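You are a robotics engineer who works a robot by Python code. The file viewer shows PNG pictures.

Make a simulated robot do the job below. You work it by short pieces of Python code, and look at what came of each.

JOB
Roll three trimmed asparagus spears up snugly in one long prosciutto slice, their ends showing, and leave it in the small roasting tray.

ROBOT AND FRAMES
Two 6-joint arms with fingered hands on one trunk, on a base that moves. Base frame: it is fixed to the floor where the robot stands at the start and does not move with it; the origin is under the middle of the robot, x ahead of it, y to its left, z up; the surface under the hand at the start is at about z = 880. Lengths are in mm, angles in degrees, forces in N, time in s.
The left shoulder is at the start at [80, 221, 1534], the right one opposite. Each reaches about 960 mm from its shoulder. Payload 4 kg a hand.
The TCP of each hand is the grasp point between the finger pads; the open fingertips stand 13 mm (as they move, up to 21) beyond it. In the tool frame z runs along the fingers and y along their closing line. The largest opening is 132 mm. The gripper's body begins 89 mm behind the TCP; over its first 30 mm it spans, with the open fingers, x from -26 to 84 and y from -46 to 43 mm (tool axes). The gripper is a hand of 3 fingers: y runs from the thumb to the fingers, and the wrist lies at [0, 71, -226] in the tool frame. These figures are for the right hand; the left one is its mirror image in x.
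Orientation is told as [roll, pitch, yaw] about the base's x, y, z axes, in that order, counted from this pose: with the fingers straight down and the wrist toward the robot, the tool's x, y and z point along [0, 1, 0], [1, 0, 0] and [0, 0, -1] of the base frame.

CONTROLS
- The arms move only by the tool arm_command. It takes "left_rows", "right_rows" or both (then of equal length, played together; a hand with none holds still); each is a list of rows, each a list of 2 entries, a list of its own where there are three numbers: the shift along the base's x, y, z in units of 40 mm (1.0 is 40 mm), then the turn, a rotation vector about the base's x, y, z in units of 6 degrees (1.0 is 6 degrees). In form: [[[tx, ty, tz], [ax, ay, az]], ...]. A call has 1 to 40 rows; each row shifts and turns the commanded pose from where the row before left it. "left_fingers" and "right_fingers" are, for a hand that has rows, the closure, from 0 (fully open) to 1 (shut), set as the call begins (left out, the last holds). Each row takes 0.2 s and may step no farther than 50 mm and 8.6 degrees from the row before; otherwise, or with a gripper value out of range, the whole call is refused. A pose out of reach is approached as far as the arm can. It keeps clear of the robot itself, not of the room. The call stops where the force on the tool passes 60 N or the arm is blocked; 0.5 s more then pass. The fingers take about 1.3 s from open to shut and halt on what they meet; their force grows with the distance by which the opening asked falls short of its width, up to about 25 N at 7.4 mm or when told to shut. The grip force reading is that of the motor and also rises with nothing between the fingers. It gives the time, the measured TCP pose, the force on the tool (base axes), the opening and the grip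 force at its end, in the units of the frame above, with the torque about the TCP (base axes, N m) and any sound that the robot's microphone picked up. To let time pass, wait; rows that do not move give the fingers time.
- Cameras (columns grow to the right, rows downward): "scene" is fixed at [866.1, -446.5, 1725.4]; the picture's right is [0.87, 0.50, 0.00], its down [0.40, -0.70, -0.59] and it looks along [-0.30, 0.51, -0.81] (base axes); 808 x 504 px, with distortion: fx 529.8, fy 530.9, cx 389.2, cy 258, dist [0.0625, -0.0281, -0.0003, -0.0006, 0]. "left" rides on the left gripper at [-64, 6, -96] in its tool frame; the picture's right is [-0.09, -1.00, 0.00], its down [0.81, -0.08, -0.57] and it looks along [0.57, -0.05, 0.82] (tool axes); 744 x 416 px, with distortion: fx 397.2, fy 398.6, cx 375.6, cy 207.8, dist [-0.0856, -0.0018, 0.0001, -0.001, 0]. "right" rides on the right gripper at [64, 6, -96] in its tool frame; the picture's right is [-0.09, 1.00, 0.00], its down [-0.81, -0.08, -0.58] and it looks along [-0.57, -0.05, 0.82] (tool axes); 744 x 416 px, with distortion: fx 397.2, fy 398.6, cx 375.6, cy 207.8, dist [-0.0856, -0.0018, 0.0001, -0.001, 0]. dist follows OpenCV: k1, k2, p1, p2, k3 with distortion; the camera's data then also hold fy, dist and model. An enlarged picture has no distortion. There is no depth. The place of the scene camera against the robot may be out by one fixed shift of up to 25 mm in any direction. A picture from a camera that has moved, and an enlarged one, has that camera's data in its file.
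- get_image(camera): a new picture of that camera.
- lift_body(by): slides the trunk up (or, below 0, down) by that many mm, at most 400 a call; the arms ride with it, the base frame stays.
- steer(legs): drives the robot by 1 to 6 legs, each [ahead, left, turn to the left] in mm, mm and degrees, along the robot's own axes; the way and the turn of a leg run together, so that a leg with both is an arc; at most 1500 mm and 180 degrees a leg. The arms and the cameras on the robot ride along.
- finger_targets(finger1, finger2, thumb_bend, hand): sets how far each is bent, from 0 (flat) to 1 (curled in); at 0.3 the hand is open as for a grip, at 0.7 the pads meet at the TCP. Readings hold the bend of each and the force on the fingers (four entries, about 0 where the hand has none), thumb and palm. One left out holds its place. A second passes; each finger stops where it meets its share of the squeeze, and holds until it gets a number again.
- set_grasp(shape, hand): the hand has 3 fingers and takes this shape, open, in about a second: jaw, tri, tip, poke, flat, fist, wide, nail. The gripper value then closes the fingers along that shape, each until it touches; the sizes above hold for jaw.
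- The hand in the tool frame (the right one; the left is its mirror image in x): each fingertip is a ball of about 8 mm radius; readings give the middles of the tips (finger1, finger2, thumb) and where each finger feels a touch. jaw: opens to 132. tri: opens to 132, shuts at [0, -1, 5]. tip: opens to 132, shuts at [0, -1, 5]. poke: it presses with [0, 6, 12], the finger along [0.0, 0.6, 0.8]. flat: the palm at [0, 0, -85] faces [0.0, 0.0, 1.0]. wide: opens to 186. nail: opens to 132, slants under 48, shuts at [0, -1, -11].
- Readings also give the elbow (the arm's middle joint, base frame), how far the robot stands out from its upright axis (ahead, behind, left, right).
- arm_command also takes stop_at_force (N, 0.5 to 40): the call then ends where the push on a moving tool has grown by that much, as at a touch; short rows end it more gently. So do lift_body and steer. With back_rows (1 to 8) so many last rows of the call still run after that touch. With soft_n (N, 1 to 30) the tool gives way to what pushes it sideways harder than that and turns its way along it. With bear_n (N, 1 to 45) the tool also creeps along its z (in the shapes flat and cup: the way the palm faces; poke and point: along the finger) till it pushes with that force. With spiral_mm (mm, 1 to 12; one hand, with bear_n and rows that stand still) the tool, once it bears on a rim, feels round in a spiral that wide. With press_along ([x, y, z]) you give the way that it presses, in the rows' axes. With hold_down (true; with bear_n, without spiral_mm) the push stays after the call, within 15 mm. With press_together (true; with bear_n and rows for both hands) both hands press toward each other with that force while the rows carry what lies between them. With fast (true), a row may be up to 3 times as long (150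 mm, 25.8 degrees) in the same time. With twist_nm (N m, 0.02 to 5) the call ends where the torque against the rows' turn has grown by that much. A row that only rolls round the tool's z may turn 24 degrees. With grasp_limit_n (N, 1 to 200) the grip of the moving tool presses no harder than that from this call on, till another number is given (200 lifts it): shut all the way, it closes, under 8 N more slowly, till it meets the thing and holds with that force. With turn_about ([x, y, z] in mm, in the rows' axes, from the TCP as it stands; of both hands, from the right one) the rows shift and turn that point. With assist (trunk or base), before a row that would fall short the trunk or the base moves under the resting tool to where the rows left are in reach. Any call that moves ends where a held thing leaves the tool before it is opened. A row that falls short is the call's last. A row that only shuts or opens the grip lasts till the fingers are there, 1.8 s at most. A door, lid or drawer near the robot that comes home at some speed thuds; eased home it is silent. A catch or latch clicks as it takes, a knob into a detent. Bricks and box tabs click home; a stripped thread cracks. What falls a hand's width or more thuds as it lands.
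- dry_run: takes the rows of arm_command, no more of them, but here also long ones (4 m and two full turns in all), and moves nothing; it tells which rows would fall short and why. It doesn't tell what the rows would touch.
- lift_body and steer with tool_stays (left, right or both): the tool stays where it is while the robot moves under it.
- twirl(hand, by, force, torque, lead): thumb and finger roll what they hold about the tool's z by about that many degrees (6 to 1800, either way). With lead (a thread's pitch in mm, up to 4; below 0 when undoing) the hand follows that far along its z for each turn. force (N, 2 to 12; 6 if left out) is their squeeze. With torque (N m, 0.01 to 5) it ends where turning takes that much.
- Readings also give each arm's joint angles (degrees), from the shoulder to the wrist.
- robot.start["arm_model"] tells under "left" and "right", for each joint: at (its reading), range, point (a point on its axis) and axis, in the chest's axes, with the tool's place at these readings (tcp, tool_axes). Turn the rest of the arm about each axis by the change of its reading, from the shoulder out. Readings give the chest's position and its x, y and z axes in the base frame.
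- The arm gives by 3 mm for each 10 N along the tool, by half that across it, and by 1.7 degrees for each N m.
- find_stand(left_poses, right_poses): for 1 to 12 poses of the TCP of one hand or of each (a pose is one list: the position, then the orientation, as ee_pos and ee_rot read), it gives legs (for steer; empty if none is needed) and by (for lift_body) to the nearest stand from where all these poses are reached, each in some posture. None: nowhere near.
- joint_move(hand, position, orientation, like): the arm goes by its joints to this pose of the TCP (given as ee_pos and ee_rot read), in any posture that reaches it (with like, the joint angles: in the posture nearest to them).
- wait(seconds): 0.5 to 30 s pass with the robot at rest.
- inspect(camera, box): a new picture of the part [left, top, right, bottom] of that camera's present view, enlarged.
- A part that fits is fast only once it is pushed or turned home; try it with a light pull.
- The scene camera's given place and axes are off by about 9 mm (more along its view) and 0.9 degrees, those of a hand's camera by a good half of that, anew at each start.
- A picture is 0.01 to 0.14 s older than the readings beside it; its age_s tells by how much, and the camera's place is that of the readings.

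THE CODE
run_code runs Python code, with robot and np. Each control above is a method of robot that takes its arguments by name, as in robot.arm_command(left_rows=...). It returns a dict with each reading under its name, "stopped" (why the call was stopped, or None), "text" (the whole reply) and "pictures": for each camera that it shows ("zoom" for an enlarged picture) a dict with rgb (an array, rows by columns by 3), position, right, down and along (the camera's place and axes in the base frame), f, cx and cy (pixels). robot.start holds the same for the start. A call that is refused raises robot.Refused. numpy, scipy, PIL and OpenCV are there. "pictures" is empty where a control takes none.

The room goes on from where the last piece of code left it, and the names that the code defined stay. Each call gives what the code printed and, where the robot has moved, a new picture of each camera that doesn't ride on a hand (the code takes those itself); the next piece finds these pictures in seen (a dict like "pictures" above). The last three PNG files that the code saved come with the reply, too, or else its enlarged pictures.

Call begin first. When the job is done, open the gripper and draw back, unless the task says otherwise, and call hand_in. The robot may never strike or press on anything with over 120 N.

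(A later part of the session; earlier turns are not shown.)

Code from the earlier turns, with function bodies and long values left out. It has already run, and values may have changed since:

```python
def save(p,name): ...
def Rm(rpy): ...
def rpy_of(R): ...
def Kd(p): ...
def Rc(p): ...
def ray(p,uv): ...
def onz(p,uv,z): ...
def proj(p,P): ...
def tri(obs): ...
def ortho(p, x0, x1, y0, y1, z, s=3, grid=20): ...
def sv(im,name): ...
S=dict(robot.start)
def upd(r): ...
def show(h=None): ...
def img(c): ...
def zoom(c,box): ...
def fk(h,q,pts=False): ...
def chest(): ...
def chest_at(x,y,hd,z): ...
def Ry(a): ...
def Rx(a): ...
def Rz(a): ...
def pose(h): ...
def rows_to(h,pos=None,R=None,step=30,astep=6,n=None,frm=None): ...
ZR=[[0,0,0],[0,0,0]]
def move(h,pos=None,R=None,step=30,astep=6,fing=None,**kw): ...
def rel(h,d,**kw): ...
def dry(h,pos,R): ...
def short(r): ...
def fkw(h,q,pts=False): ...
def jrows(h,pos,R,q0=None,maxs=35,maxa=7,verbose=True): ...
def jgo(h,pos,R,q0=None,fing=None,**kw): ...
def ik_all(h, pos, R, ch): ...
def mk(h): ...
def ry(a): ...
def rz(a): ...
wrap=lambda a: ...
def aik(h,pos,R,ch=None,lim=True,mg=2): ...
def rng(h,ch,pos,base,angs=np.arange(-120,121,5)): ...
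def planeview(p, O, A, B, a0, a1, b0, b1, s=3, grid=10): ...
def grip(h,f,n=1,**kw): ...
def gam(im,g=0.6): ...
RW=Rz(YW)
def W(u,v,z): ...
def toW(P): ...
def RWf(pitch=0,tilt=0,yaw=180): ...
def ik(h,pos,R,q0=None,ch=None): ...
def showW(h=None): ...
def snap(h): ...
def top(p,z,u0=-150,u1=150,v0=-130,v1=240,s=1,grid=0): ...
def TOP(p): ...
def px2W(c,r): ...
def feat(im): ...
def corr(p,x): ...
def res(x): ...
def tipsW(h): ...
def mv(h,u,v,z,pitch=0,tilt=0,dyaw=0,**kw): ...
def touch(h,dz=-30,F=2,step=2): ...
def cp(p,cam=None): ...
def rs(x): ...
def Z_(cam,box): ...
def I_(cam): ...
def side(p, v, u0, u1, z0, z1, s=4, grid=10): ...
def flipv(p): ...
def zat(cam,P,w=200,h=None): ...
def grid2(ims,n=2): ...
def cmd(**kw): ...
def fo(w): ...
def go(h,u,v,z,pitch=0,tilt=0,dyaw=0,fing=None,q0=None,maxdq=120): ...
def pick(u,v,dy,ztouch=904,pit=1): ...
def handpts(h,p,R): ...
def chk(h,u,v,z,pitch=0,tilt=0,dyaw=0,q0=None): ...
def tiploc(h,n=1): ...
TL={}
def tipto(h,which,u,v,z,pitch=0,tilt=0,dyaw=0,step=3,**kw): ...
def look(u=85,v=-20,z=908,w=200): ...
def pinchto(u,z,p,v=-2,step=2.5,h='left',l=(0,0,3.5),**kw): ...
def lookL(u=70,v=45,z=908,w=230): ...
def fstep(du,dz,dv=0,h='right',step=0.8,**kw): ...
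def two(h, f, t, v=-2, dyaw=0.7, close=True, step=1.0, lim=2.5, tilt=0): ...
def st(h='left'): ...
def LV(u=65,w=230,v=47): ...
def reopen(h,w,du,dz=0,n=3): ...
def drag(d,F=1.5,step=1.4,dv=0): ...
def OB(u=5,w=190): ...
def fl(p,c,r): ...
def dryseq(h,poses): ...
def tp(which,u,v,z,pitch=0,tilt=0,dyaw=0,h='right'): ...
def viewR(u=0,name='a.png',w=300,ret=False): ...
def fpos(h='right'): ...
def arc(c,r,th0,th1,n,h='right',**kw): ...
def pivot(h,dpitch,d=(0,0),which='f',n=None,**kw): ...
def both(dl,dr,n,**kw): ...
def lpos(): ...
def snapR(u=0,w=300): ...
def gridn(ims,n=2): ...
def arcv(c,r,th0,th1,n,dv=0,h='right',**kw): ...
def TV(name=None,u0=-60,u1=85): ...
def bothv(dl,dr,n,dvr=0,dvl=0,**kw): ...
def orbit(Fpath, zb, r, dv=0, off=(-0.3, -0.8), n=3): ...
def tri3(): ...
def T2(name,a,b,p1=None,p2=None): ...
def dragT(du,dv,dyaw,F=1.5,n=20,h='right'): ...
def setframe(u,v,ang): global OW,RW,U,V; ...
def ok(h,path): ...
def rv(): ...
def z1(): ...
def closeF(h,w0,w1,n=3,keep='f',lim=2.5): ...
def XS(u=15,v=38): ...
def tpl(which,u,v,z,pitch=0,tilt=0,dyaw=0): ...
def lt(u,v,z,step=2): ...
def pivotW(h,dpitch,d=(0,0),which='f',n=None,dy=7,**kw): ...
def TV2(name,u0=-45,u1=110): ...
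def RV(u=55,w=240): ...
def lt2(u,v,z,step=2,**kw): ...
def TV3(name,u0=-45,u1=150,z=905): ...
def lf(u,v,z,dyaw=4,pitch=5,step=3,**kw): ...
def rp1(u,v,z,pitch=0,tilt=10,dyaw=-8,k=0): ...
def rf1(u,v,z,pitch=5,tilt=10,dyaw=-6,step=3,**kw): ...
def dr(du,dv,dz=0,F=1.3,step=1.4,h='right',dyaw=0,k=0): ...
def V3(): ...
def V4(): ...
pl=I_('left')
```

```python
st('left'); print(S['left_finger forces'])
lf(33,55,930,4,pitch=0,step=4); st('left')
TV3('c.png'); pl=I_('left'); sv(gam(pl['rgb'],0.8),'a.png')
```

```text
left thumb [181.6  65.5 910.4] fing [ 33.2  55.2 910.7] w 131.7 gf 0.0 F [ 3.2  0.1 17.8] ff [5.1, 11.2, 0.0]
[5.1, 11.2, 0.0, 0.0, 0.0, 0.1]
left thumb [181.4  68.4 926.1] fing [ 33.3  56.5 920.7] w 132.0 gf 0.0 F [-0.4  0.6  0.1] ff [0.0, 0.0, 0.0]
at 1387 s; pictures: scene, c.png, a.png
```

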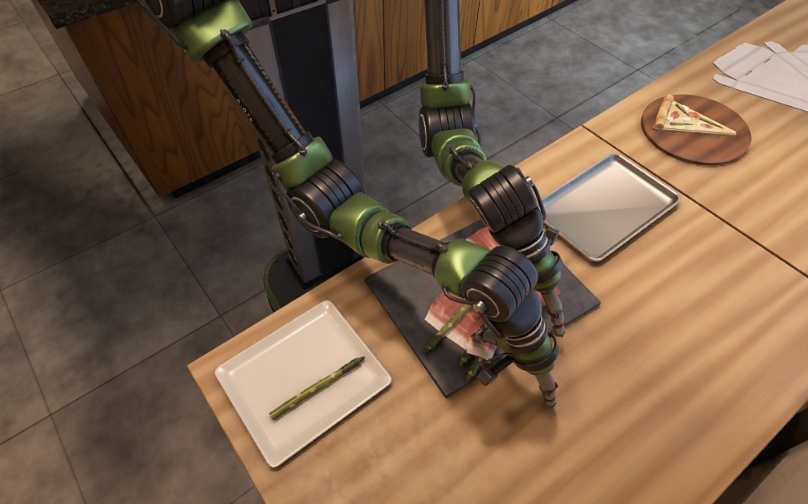

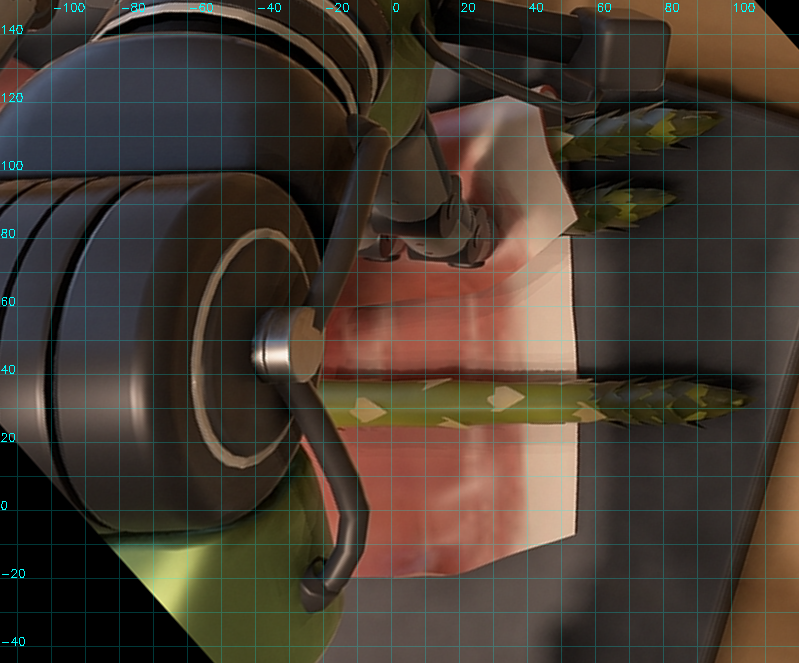

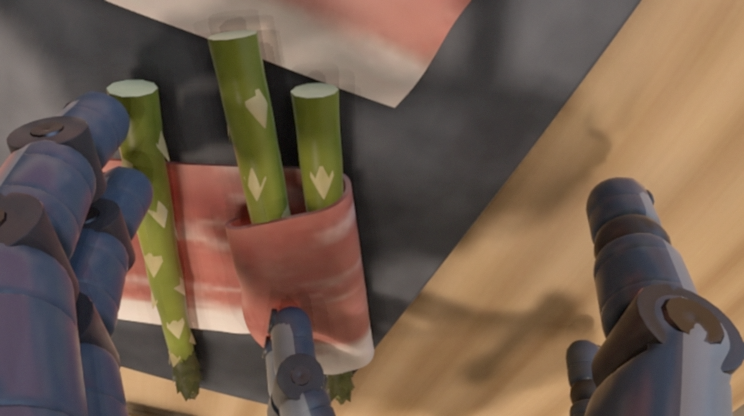

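```python
lf(35,58,950,4,pitch=0,step=8)
mv('left',70,125,960,0,-20,8,step=12)
mv('left',55,160,930,0,-42,8,step=10)
fstep(0,8,h='right',step=1.5); fstep(0,30,h='right',step=6)
move('right',W(100,-105,985),RWf(-4,20,180-15),step=15)
mv('right',70,-140,940,-10,35,-20,step=12)
def V5(u=80):
    sv(XS(u,44),'a.png'); TV3('b.png'); 
    p=zat('right',W(u+8,-48,903),250); sv(gam(flipv(p),0.8),'c.png')
V5()
```

```text
fing [ 86.9 -17.4 926. ] F [ 0.3  0.3 -0.1] ff [0.0, 0.0]
fing [ 84.4 -17.5 954.3] F [-0.5 -0.8  0.1] ff [0.0, 0.1]
at 1399 s; pictures: scene, a.png, b.png, c.png
```

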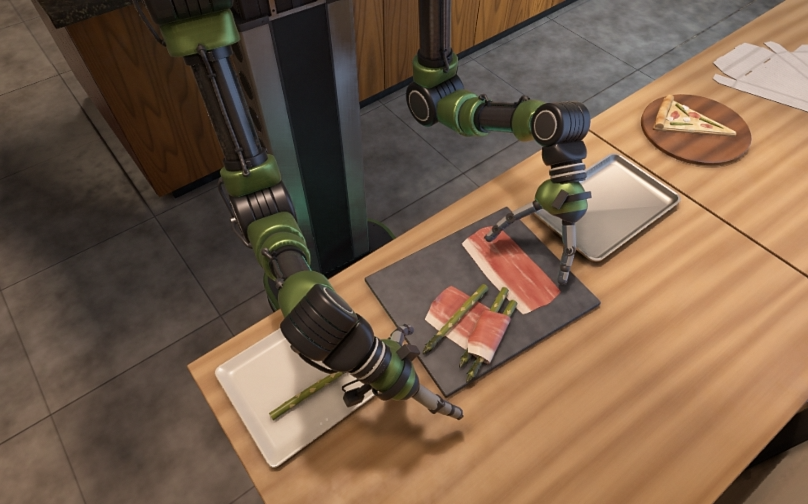

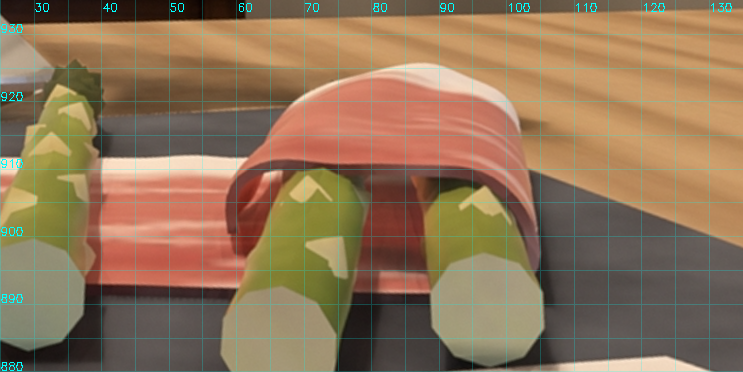

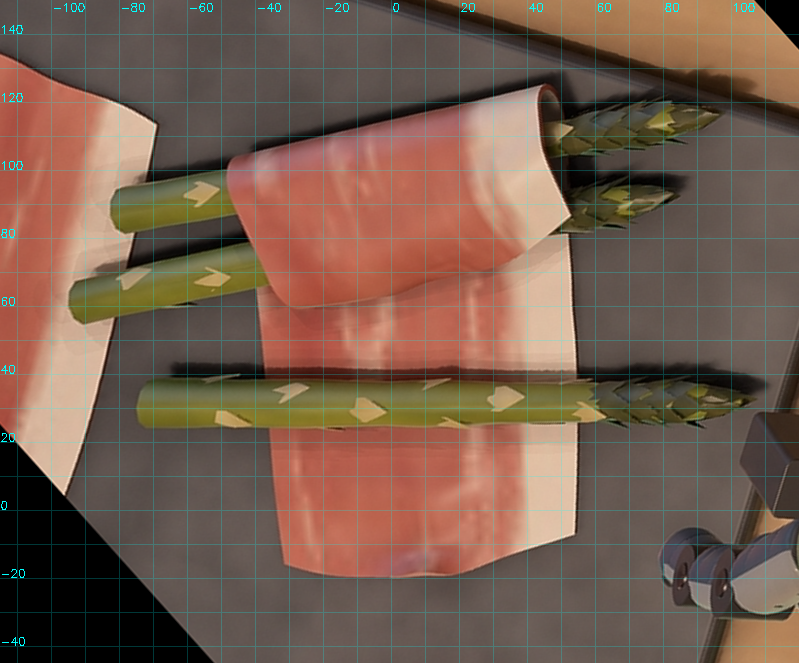

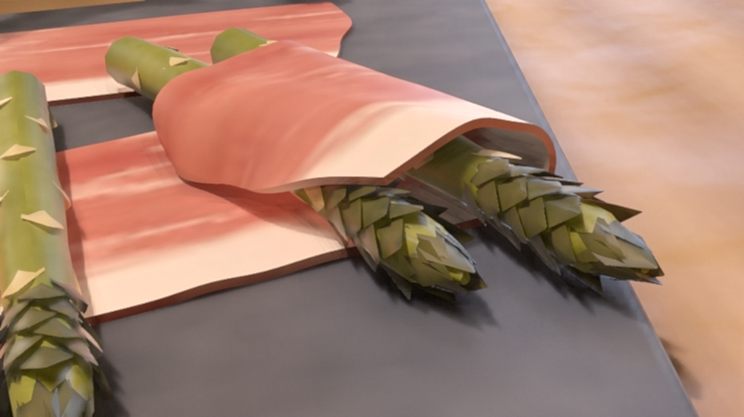

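```python
mv('left',85,110,965,0,-15,5,step=15)
lf(51,0,945,0,pitch=-2,step=15); lf(51,0,920,0,pitch=-2,step=6)
lf(50.5,0,906.3,0,pitch=-2,step=2,stop_at_force=2); st('left')
lf(14,0,906.3,0,pitch=-2,step=2.5,stop_at_force=3); st('left')
lf(20,0,935,0,pitch=-2,step=6)
TV3('b.png'); p=zat('right',W(70,-48,903),330); sv(gam(flipv(p),0.8),'c.png')
```

```text
left thumb [200.4   0.  912.1] fing [ 51.9  -1.2 905.1] w 132.0 gf 0.0 F [ 0.5  0.8 -0.5] ff [0.0, 0.0, 0.0]
left thumb [161.6   0.2 911.6] fing [ 13.1  -0.8 904.6] w 132.0 gf 0.1 F [-0.8 -0.3 -0.5] ff [0.0, 0.0, 0.1]
at 1412 s; pictures: scene, b.png, c.png
```

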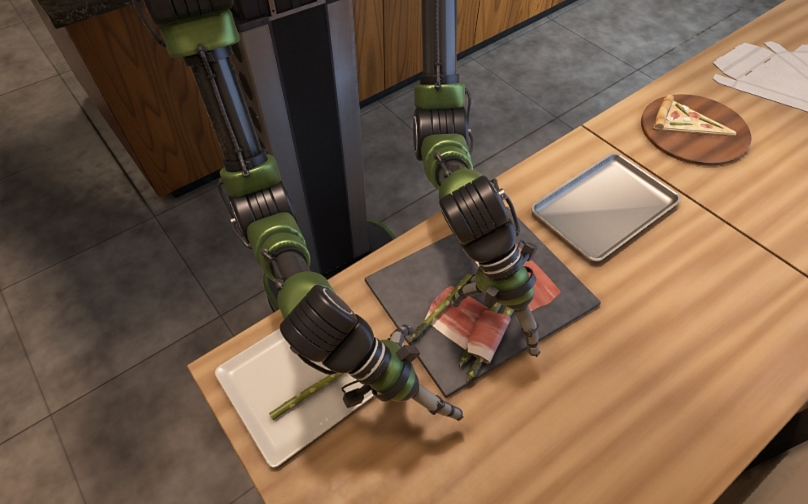

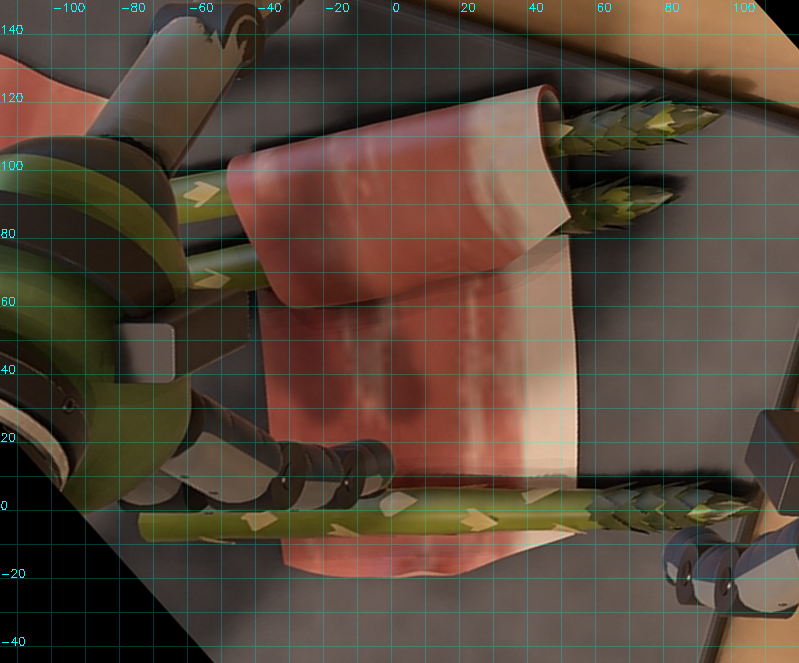

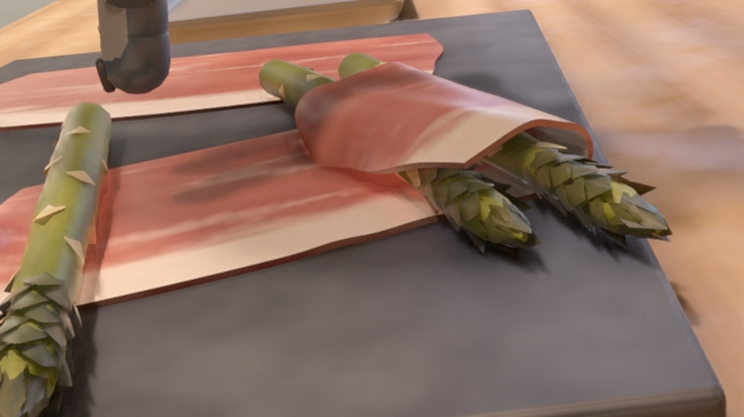

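```python
lf(85,-20,938,15,pitch=5,step=12); lf(85,-20,926,15,pitch=5,step=5)
r=touch('left',-12,0.9,1.0); print(tipsW('left'))
def V6(u=80):
    TV3('b.png'); p=zat('right',W(u,-48,903),260); sv(gam(flipv(p),0.8),'c.png')
    pl=zat('left',W(u-5,25,905),330); sv(gam(flipv(pl),0.8),'a.png')
dr(-15,0,0,h='left',F=1.3,k=None,dyaw=-13); V6()
```

```text
NOTE: ["stopped in row 12 (left hand): the force on the tool changed by as much as was asked; the commanded pose now lies on the row's line, as far along as the tool go"]
[[ 83.5  -9.5 917.9]
 [ 88.7 -32.5 917.6]
 [229.7  18.8 906.3]]
[[70.3, -9.3, 918.9], [71.3, -32.6, 918.3]] F [-0.2 -0.8  0.4]
at 1420 s; pictures: scene, b.png, c.png, a.png
```

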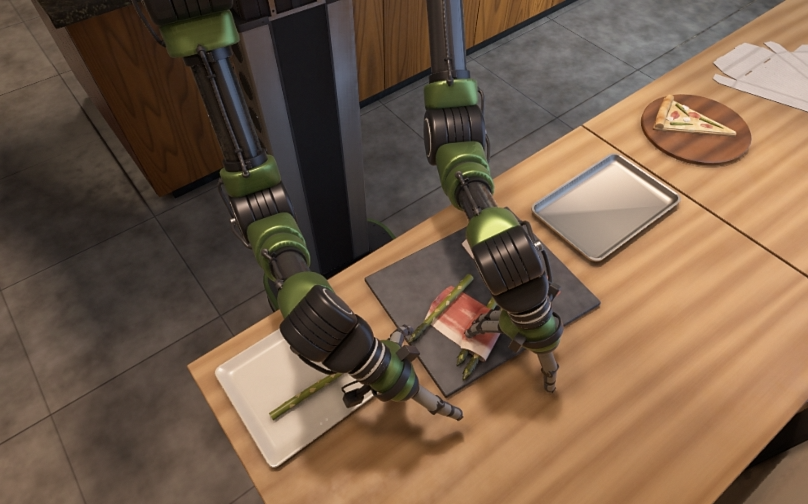

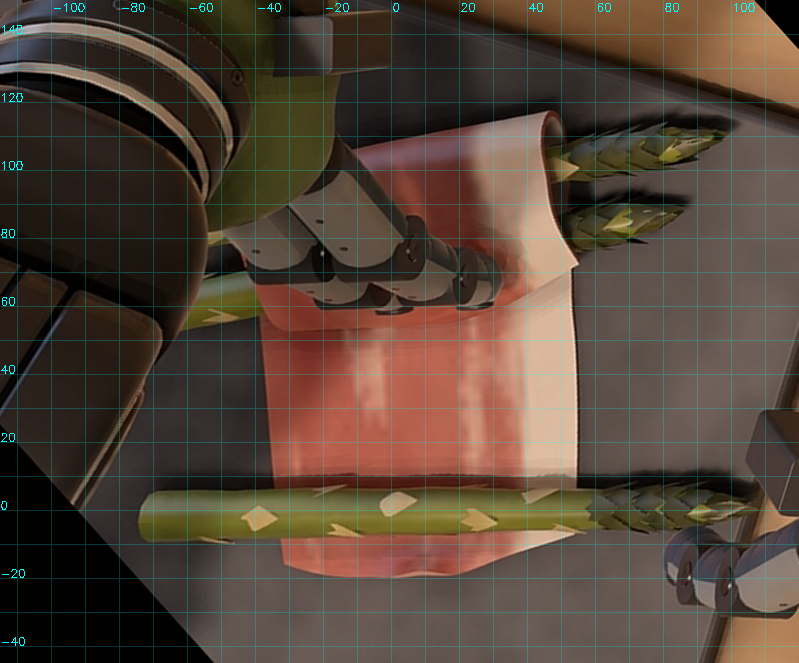

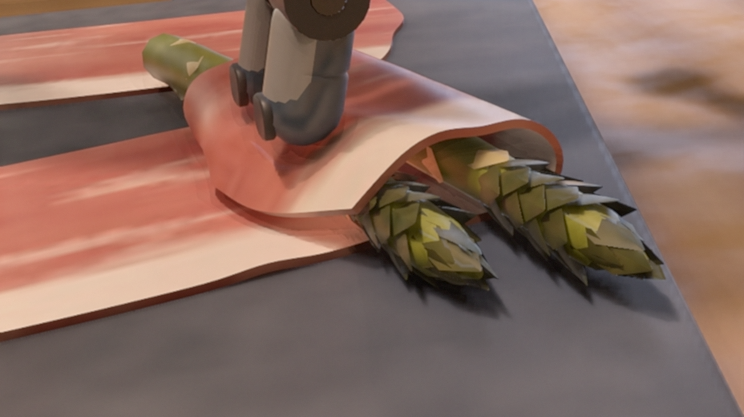

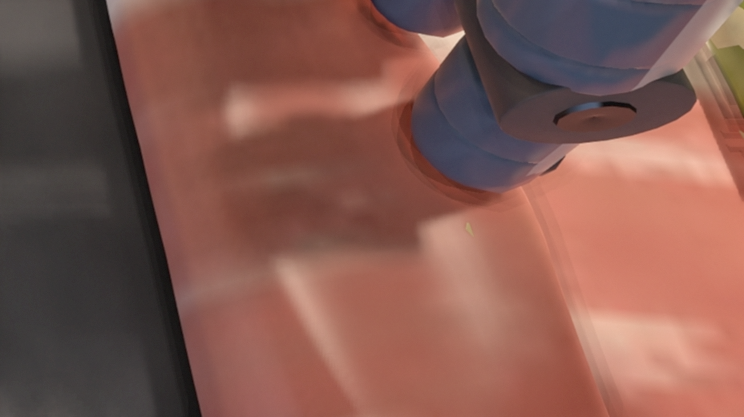

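```python
fstep(0,10,h='left',step=2); showW('left')
mv('left',90,110,965,0,-18,8,step=15)
mv('left',50,160,930,0,-42,8,step=10)
V5(75)
```

```text
fing [ 71.  -20.1 928.4] F [-0.   0.5 -1.1] ff [0.1, 0.1]
left W [145.4 -17.6 927. ] pitch,tilt,dyaw [4.9 1.  1.9] F [-0.   0.5 -1.1] w 131.8 gf 0.1 ff [0.1, 0.1, 0.0, 0.1, 0.1, 0.0] J [ -24.8   37.4   73.8  -23.9  -84.9 -141.3]
at 1427 s; pictures: scene, a.png, b.png, c.png
```

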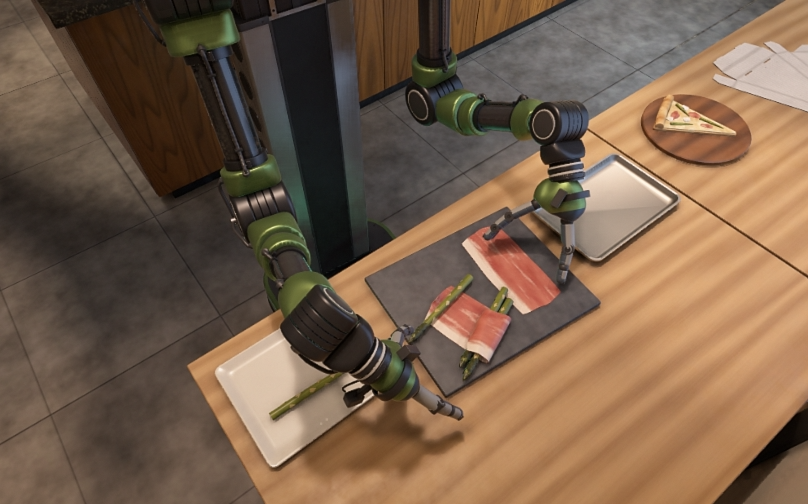

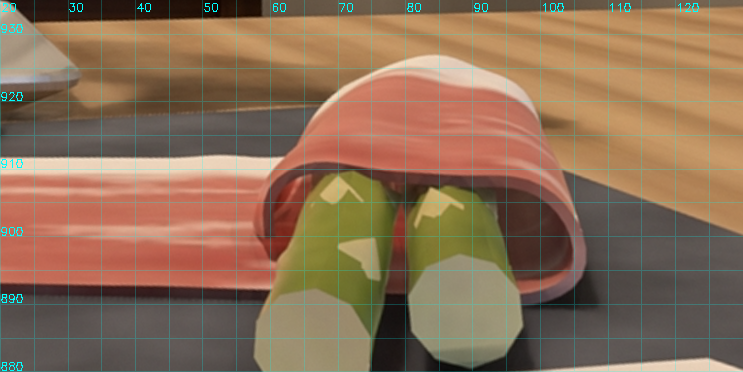

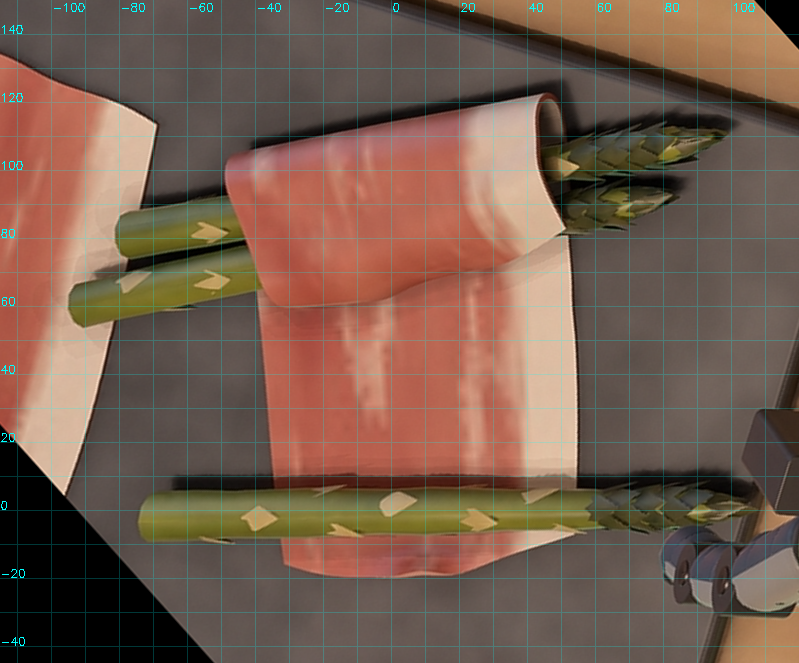

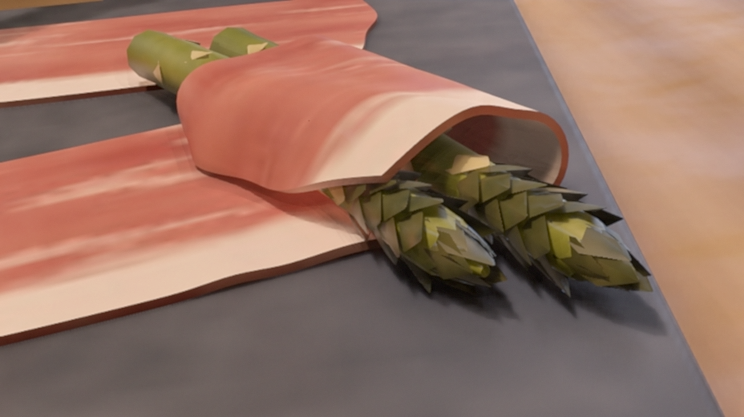

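```python
def lp(u,v,z,pitch=4,tilt=0,dyaw=10,k=1):
    R=RWf(pitch,tilt,180+dyaw); return (W(u,v,z)-R@TL['left'][k],R)
def lf2(u,v,z,pitch=4,tilt=-2,dyaw=10,step=3,k=1,**kw): return move('left',*lp(u,v,z,pitch,tilt,dyaw,k),step=step,astep=5,**kw)
mv('left',95,115,965,0,-18,10,step=15)
lf2(73,27,940,step=15); lf2(73,27,925,step=5)
move('right',W(120,-105,985),RWf(-4,20,180-15),step=15)
rf1(90,-36,945,tilt=12,step=15); rf1(90,-36,927,tilt=12,step=5)
r=touch('left',-9,0.9,1.0); print(tipsW('left'))
r=cmd(left_rows=[ZR]*4,bear_n=1.2,press_along=[0,0,-1],hold_down=True); print(tipsW('left')[1])
r=touch('right',-11,0.9,1.0); print(tipsW('right'))
showW()
def V7():
    TV3('b.png'); pl=I_('left'); sv(gam(pl['rgb'],0.8),'a.png'); pr=I_('right'); sv(gam(pr['rgb'],0.8),'c.png')
V7()
```

```text
NOTE: ["stopped in row 9 (left hand): the force on the tool changed by as much as was asked; the commanded pose now lies on the row's line, as far along as the tool got"]
[[ 70.3  50.6 917.6]
 [ 74.   27.  917.8]
 [219.2  65.  908. ]]
[ 74.2  27.1 917.4]
[[ 87.5 -38.3 917.1]
 [ 91.  -13.5 922.2]
 [238.4 -41.4 904.8]]
left W [145.6  52.  916.8] pitch,tilt,dyaw [ 4.  -1.7  9.8] F [-0.3 -0.3  0.5] w 131.5 gf 0.1 ff [0.0, 0.0, 0.0, 0.0, 0.1, 0.0] J [ -19.5   29.5   85.8  -24.   -87.7 -139.5]
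right W [163.3 -34.4 917.1] pitch,tilt,dyaw [ 5.  12.  -5.7] F [ 1.2 -0.3  0.8] w 131.8 gf 0.1 ff [0.0, 0.0, 0.0, 0.0, 0.0, 0.0] J [ -14.9   36.2   73.8    6.3  -75.  -170.2]
at 1442 s; pictures: scene, b.png, a.png, c.png
```

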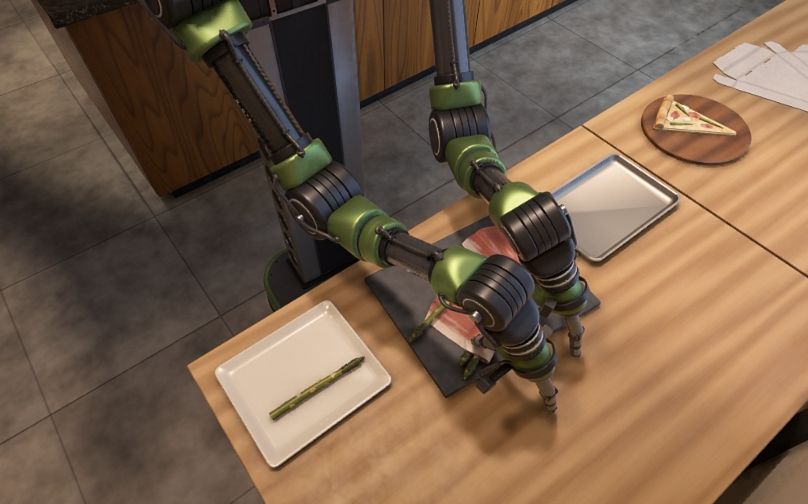

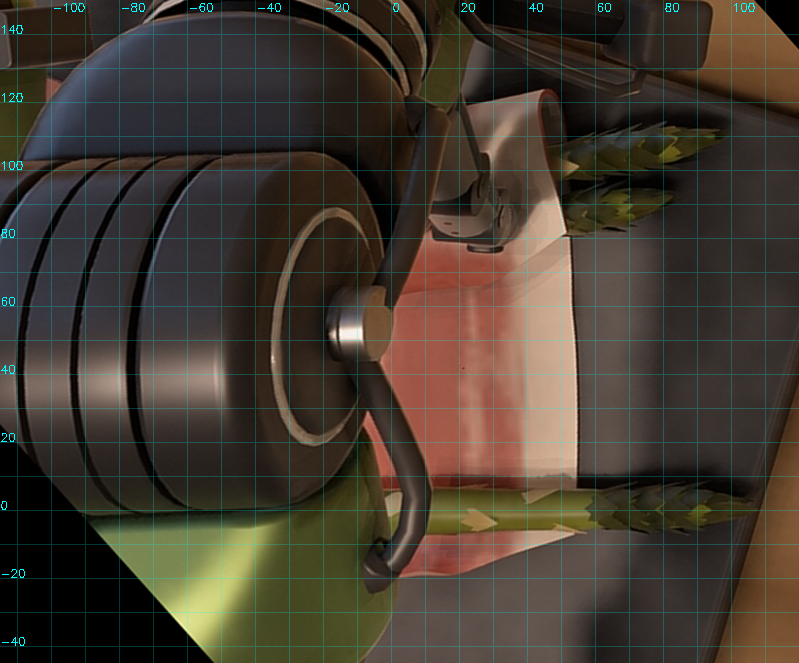

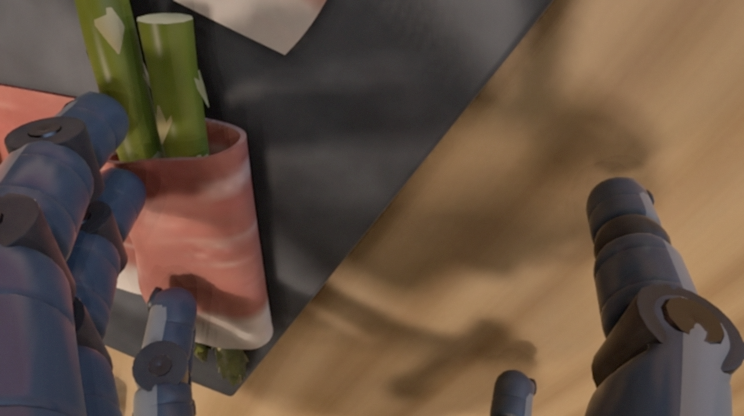

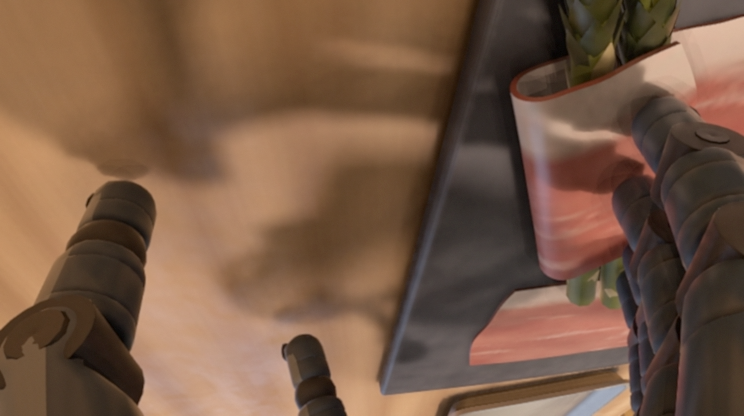

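```python
dr(-14,-0.5,0,F=1.4,dyaw=-3); print(tipsW('left')[1], np.array(S['left_ft_force'])@RW); V7()
```

```text
[[75.7, -38.0, 915.3], [79.0, -13.2, 920.3]] F [-0.2 -0.5  1.2]
[ 74.1  26.7 917.9] [0.3 1.  1.6]
at 1446 s; pictures: scene, b.png, a.png, c.png
```

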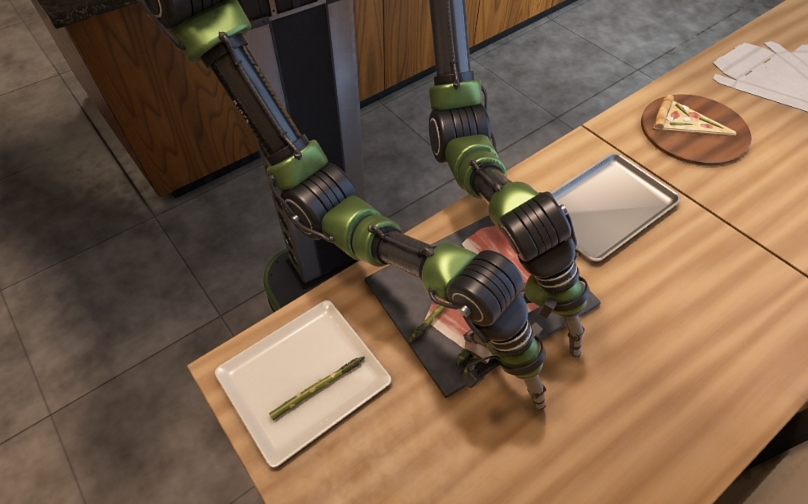

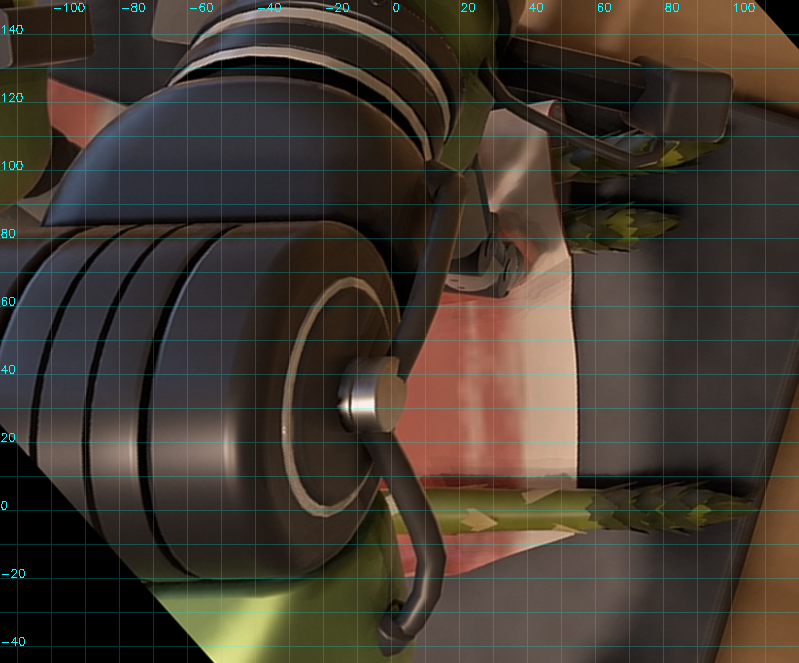

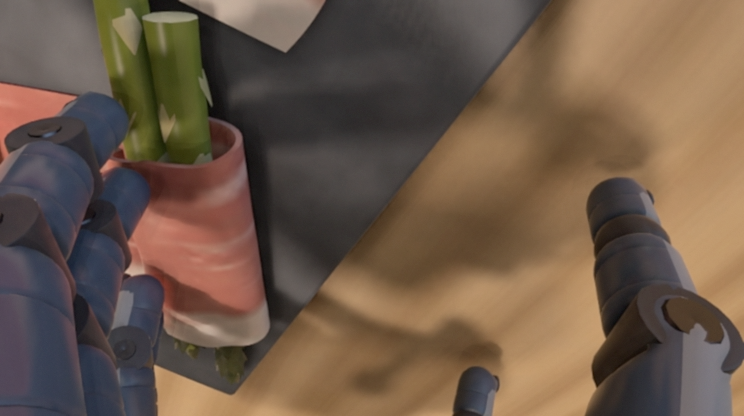

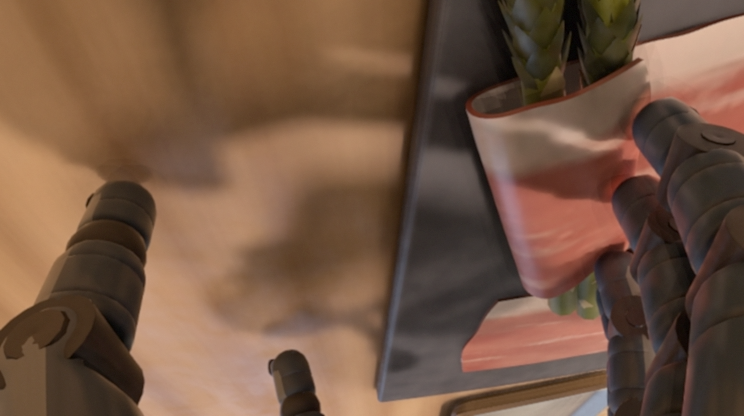

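```python
dr(-10,0,-1.5,F=1.4); print(tipsW('left')[1], np.array(S['left_ft_force'])@RW); V7()
pr=zat('right',W(80,-45,903),300); sv(gam(pr['rgb'],0.8),'c.png')
```

```text
[[65.2, -37.4, 909.9], [69.2, -13.4, 914.1]] F [-0.1  0.4  0. ]
[ 73.8  26.8 917.2] [ 0.4 -0.7  1.1]
at 1448 s; pictures: scene, b.png, a.png, c.png
```

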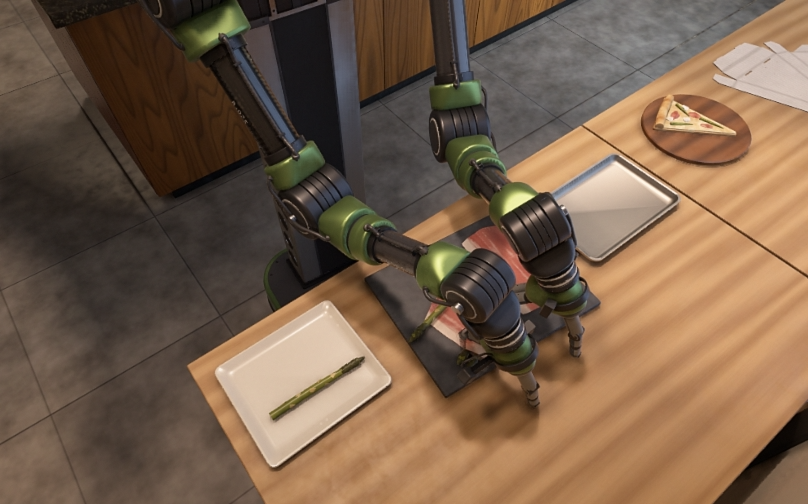

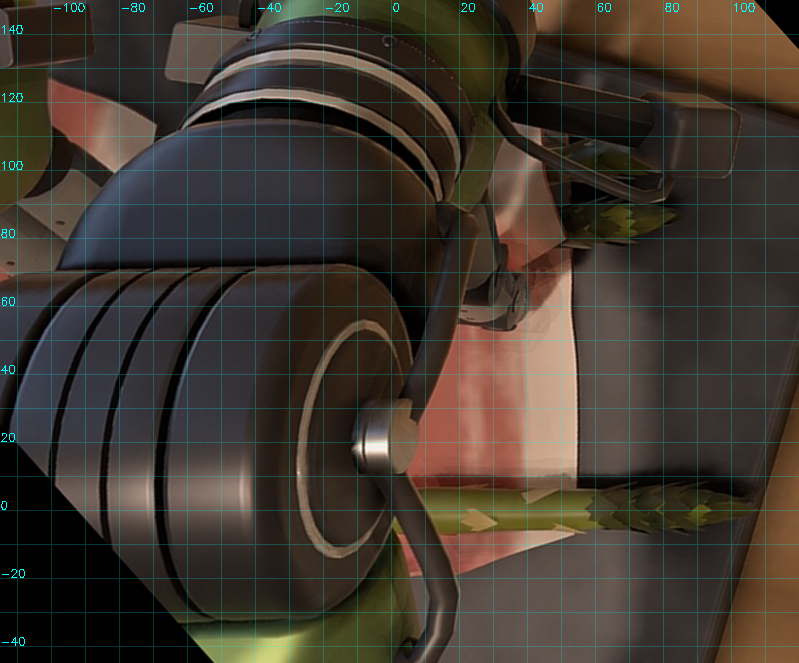

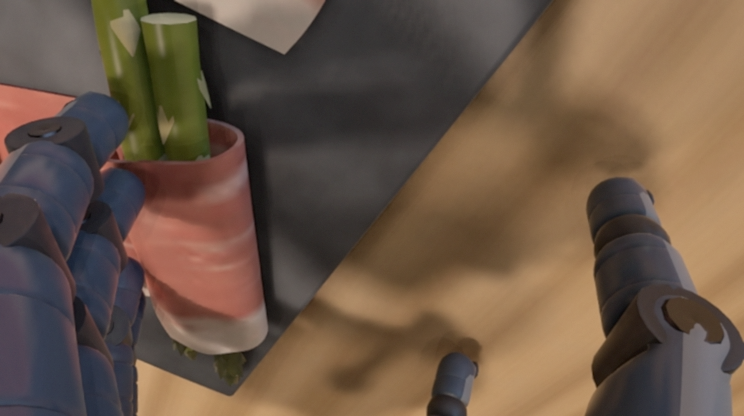

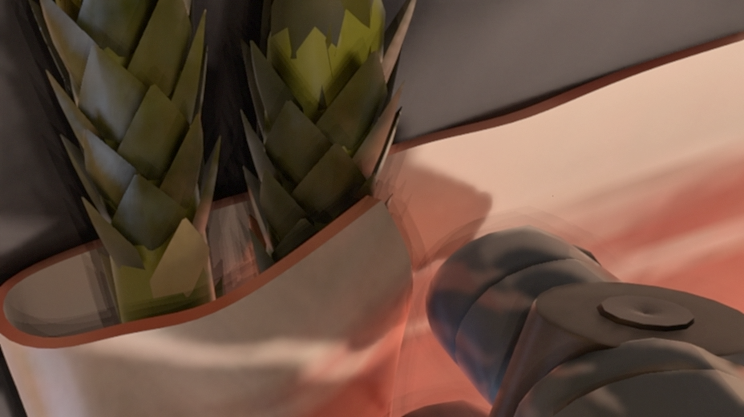

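```python
fstep(-2,16,h='right',step=3)
fstep(0,10,h='left',step=2.5)
lf2(88.5,31,927,step=5)
r=touch('left',-12,0.9,1.0); print(tipsW('left'))
r=cmd(left_rows=[ZR]*4,bear_n=1.2,press_along=[0,0,-1],hold_down=True); print(tipsW('left')[1])
rf1(92,-33,932,tilt=12,dyaw=-8,step=6)
V7()
```

```text
fing [ 64.7 -25.  927.5] F [ 0.5 -0.3  0. ] ff [0.0, 0.0]
fing [ 72.1  39.5 926.4] F [ 0.6 -0.3  1. ] ff [0.0, 0.0]
NOTE: ["stopped in row 12 (left hand): the force on the tool changed by as much as was asked; the commanded pose now lies on the row's line, as far along as the tool go"]
[[ 83.8  52.3 916.7]
 [ 88.1  28.9 917.3]
 [232.6  67.9 906.4]]
[ 86.6  28.  916.2]
at 1458 s; pictures: scene, b.png, a.png, c.png
```

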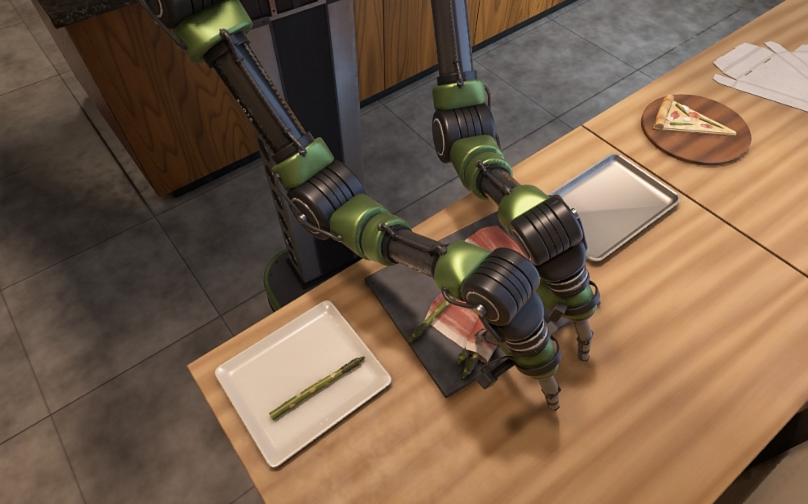

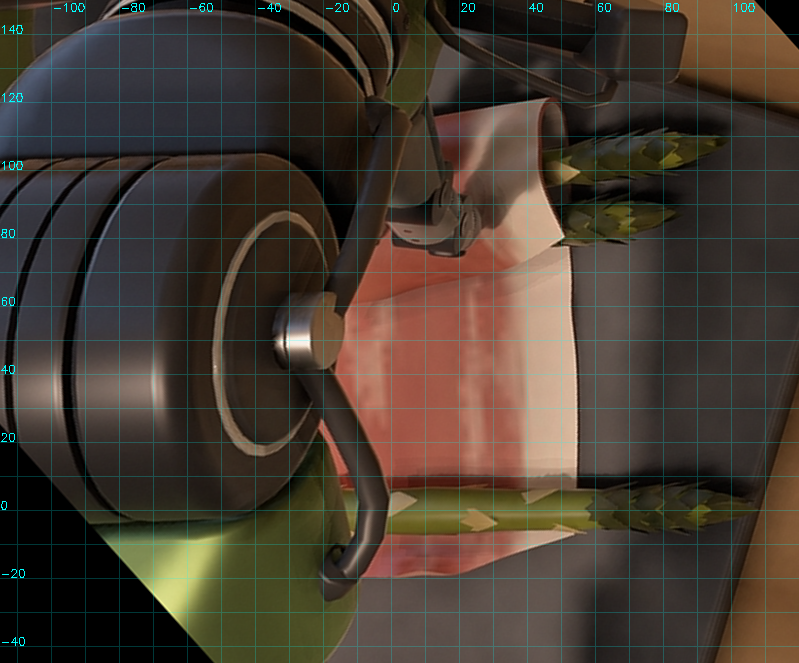

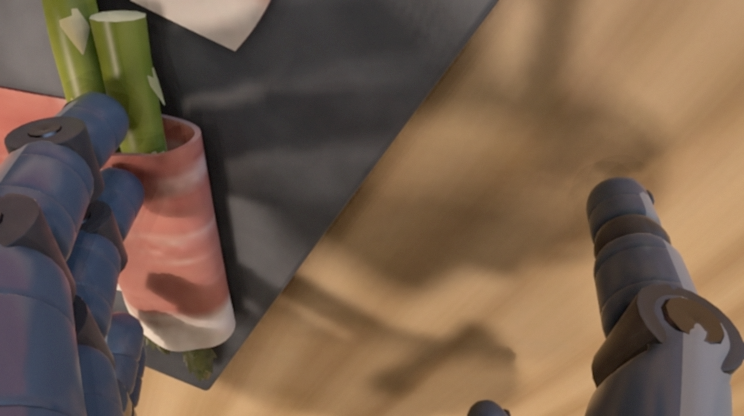

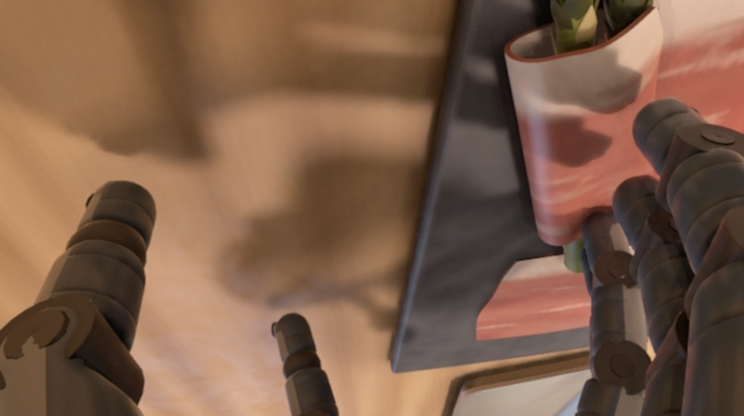

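```python
rf1(87,-33,926,tilt=12,dyaw=-8,step=4)
r=touch('right',-12,0.9,1.0); print(tipsW('right'))
dr(-16,0,0.5,F=1.4); print(tipsW('left')[1], np.array(S['left_ft_force'])@RW); V7()
pr=zat('right',W(80,-45,903),300); sv(gam(pr['rgb'],0.8),'c.png')
```

```text
NOTE: ["stopped in row 11 (right hand): the force on the tool changed by as much as was asked; the commanded pose now lies on the row's line, as far along as the tool g"]
[[ 87.6 -33.3 916.7]
 [ 91.5  -9.2 920.6]
 [237.4 -43.2 902. ]]
[[71.4, -32.5, 916.0], [75.3, -8.5, 920.0]] F [-1.6 -0.8  0.5]
[ 89.6  29.1 917.4] [-0.2  0.6 -0.1]
at 1465 s; pictures: scene, b.png, a.png, c.png
```

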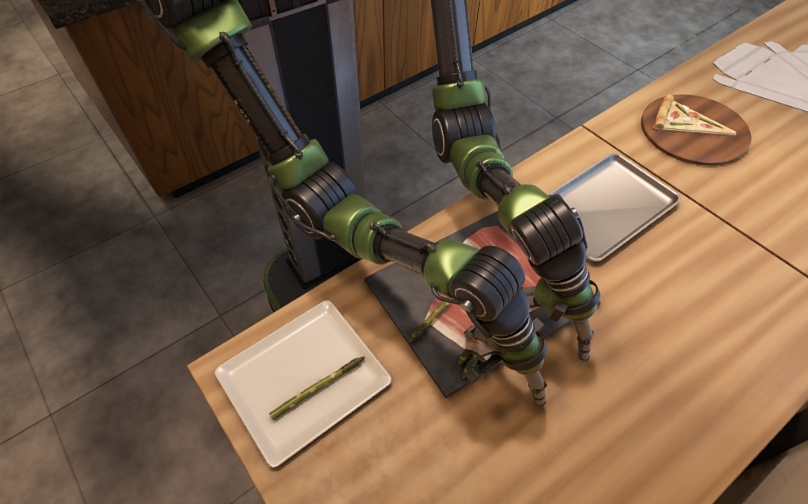

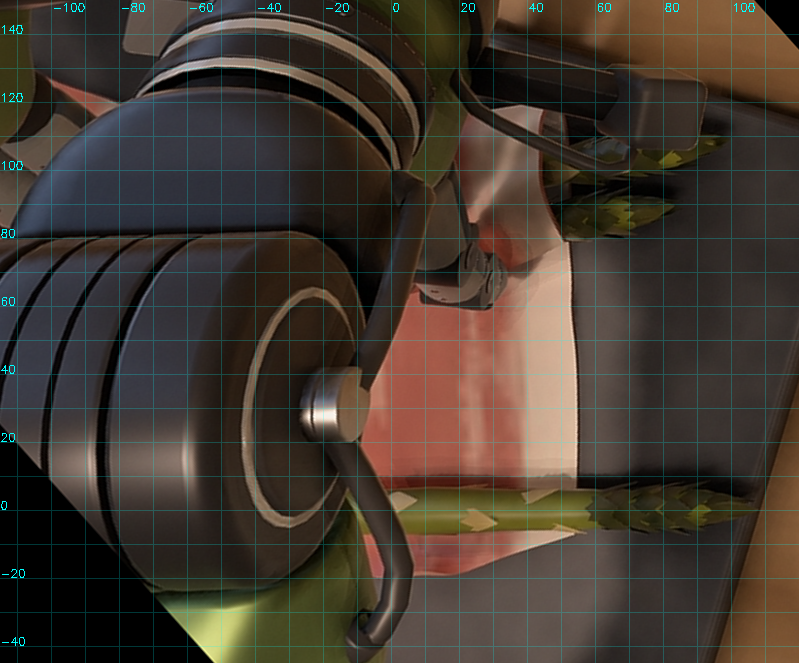

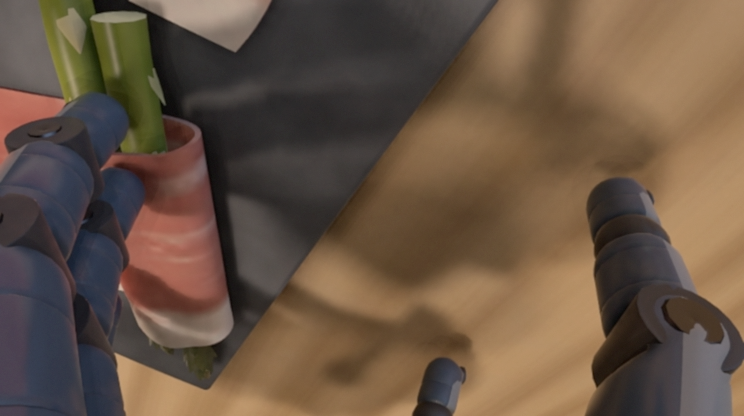

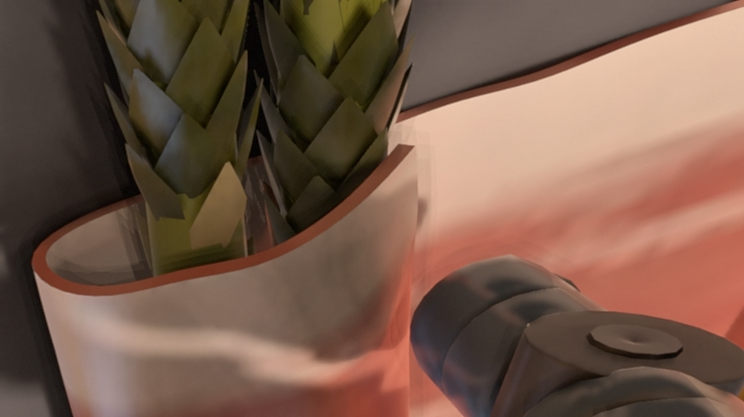

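```python
fstep(0,10,h='right',step=3)
r=cmd(left_rows=[ZR]*6,bear_n=2.0,press_along=[0,0,-1],hold_down=True); print(tipsW('left')[1],np.array(S['left_ft_force'])@RW)
rf1(87,-33,926,tilt=12,dyaw=-8,step=4); rf1(87,-33,916.5,tilt=12,dyaw=-8,step=2,stop_at_force=2.5)
r=cmd(right_rows=[ZR]*8,bear_n=2.3,press_along=[0,0,-1]); print(tipsW('right')[0],np.array(S['right_ft_force'])@RW)
dr(-12,0,1,F=2.3,step=1.0); print(tipsW('left')[1], np.array(S['left_ft_force'])@RW); V7()
pr=zat('right',W(80,-45,903),300); sv(gam(pr['rgb'],0.8),'c.png')
```

```text
fing [ 74.1 -21.3 927.4] F [-0.2 -0.1  0.1] ff [0.0, 0.1]
[ 88.6  29.1 916.2] [-1.   0.5  2. ]
[ 86.4 -35.7 916.4] [ 0.6 -0.5  1.5]
[[75.3, -36.2, 914.9], [79.1, -12.1, 919.0]] F [ 0.3 -0.3  2. ]
[ 87.4  30.1 917.6] [-0.3 -0.3  3. ]
at 1475 s; pictures: scene, b.png, a.png, c.png
```

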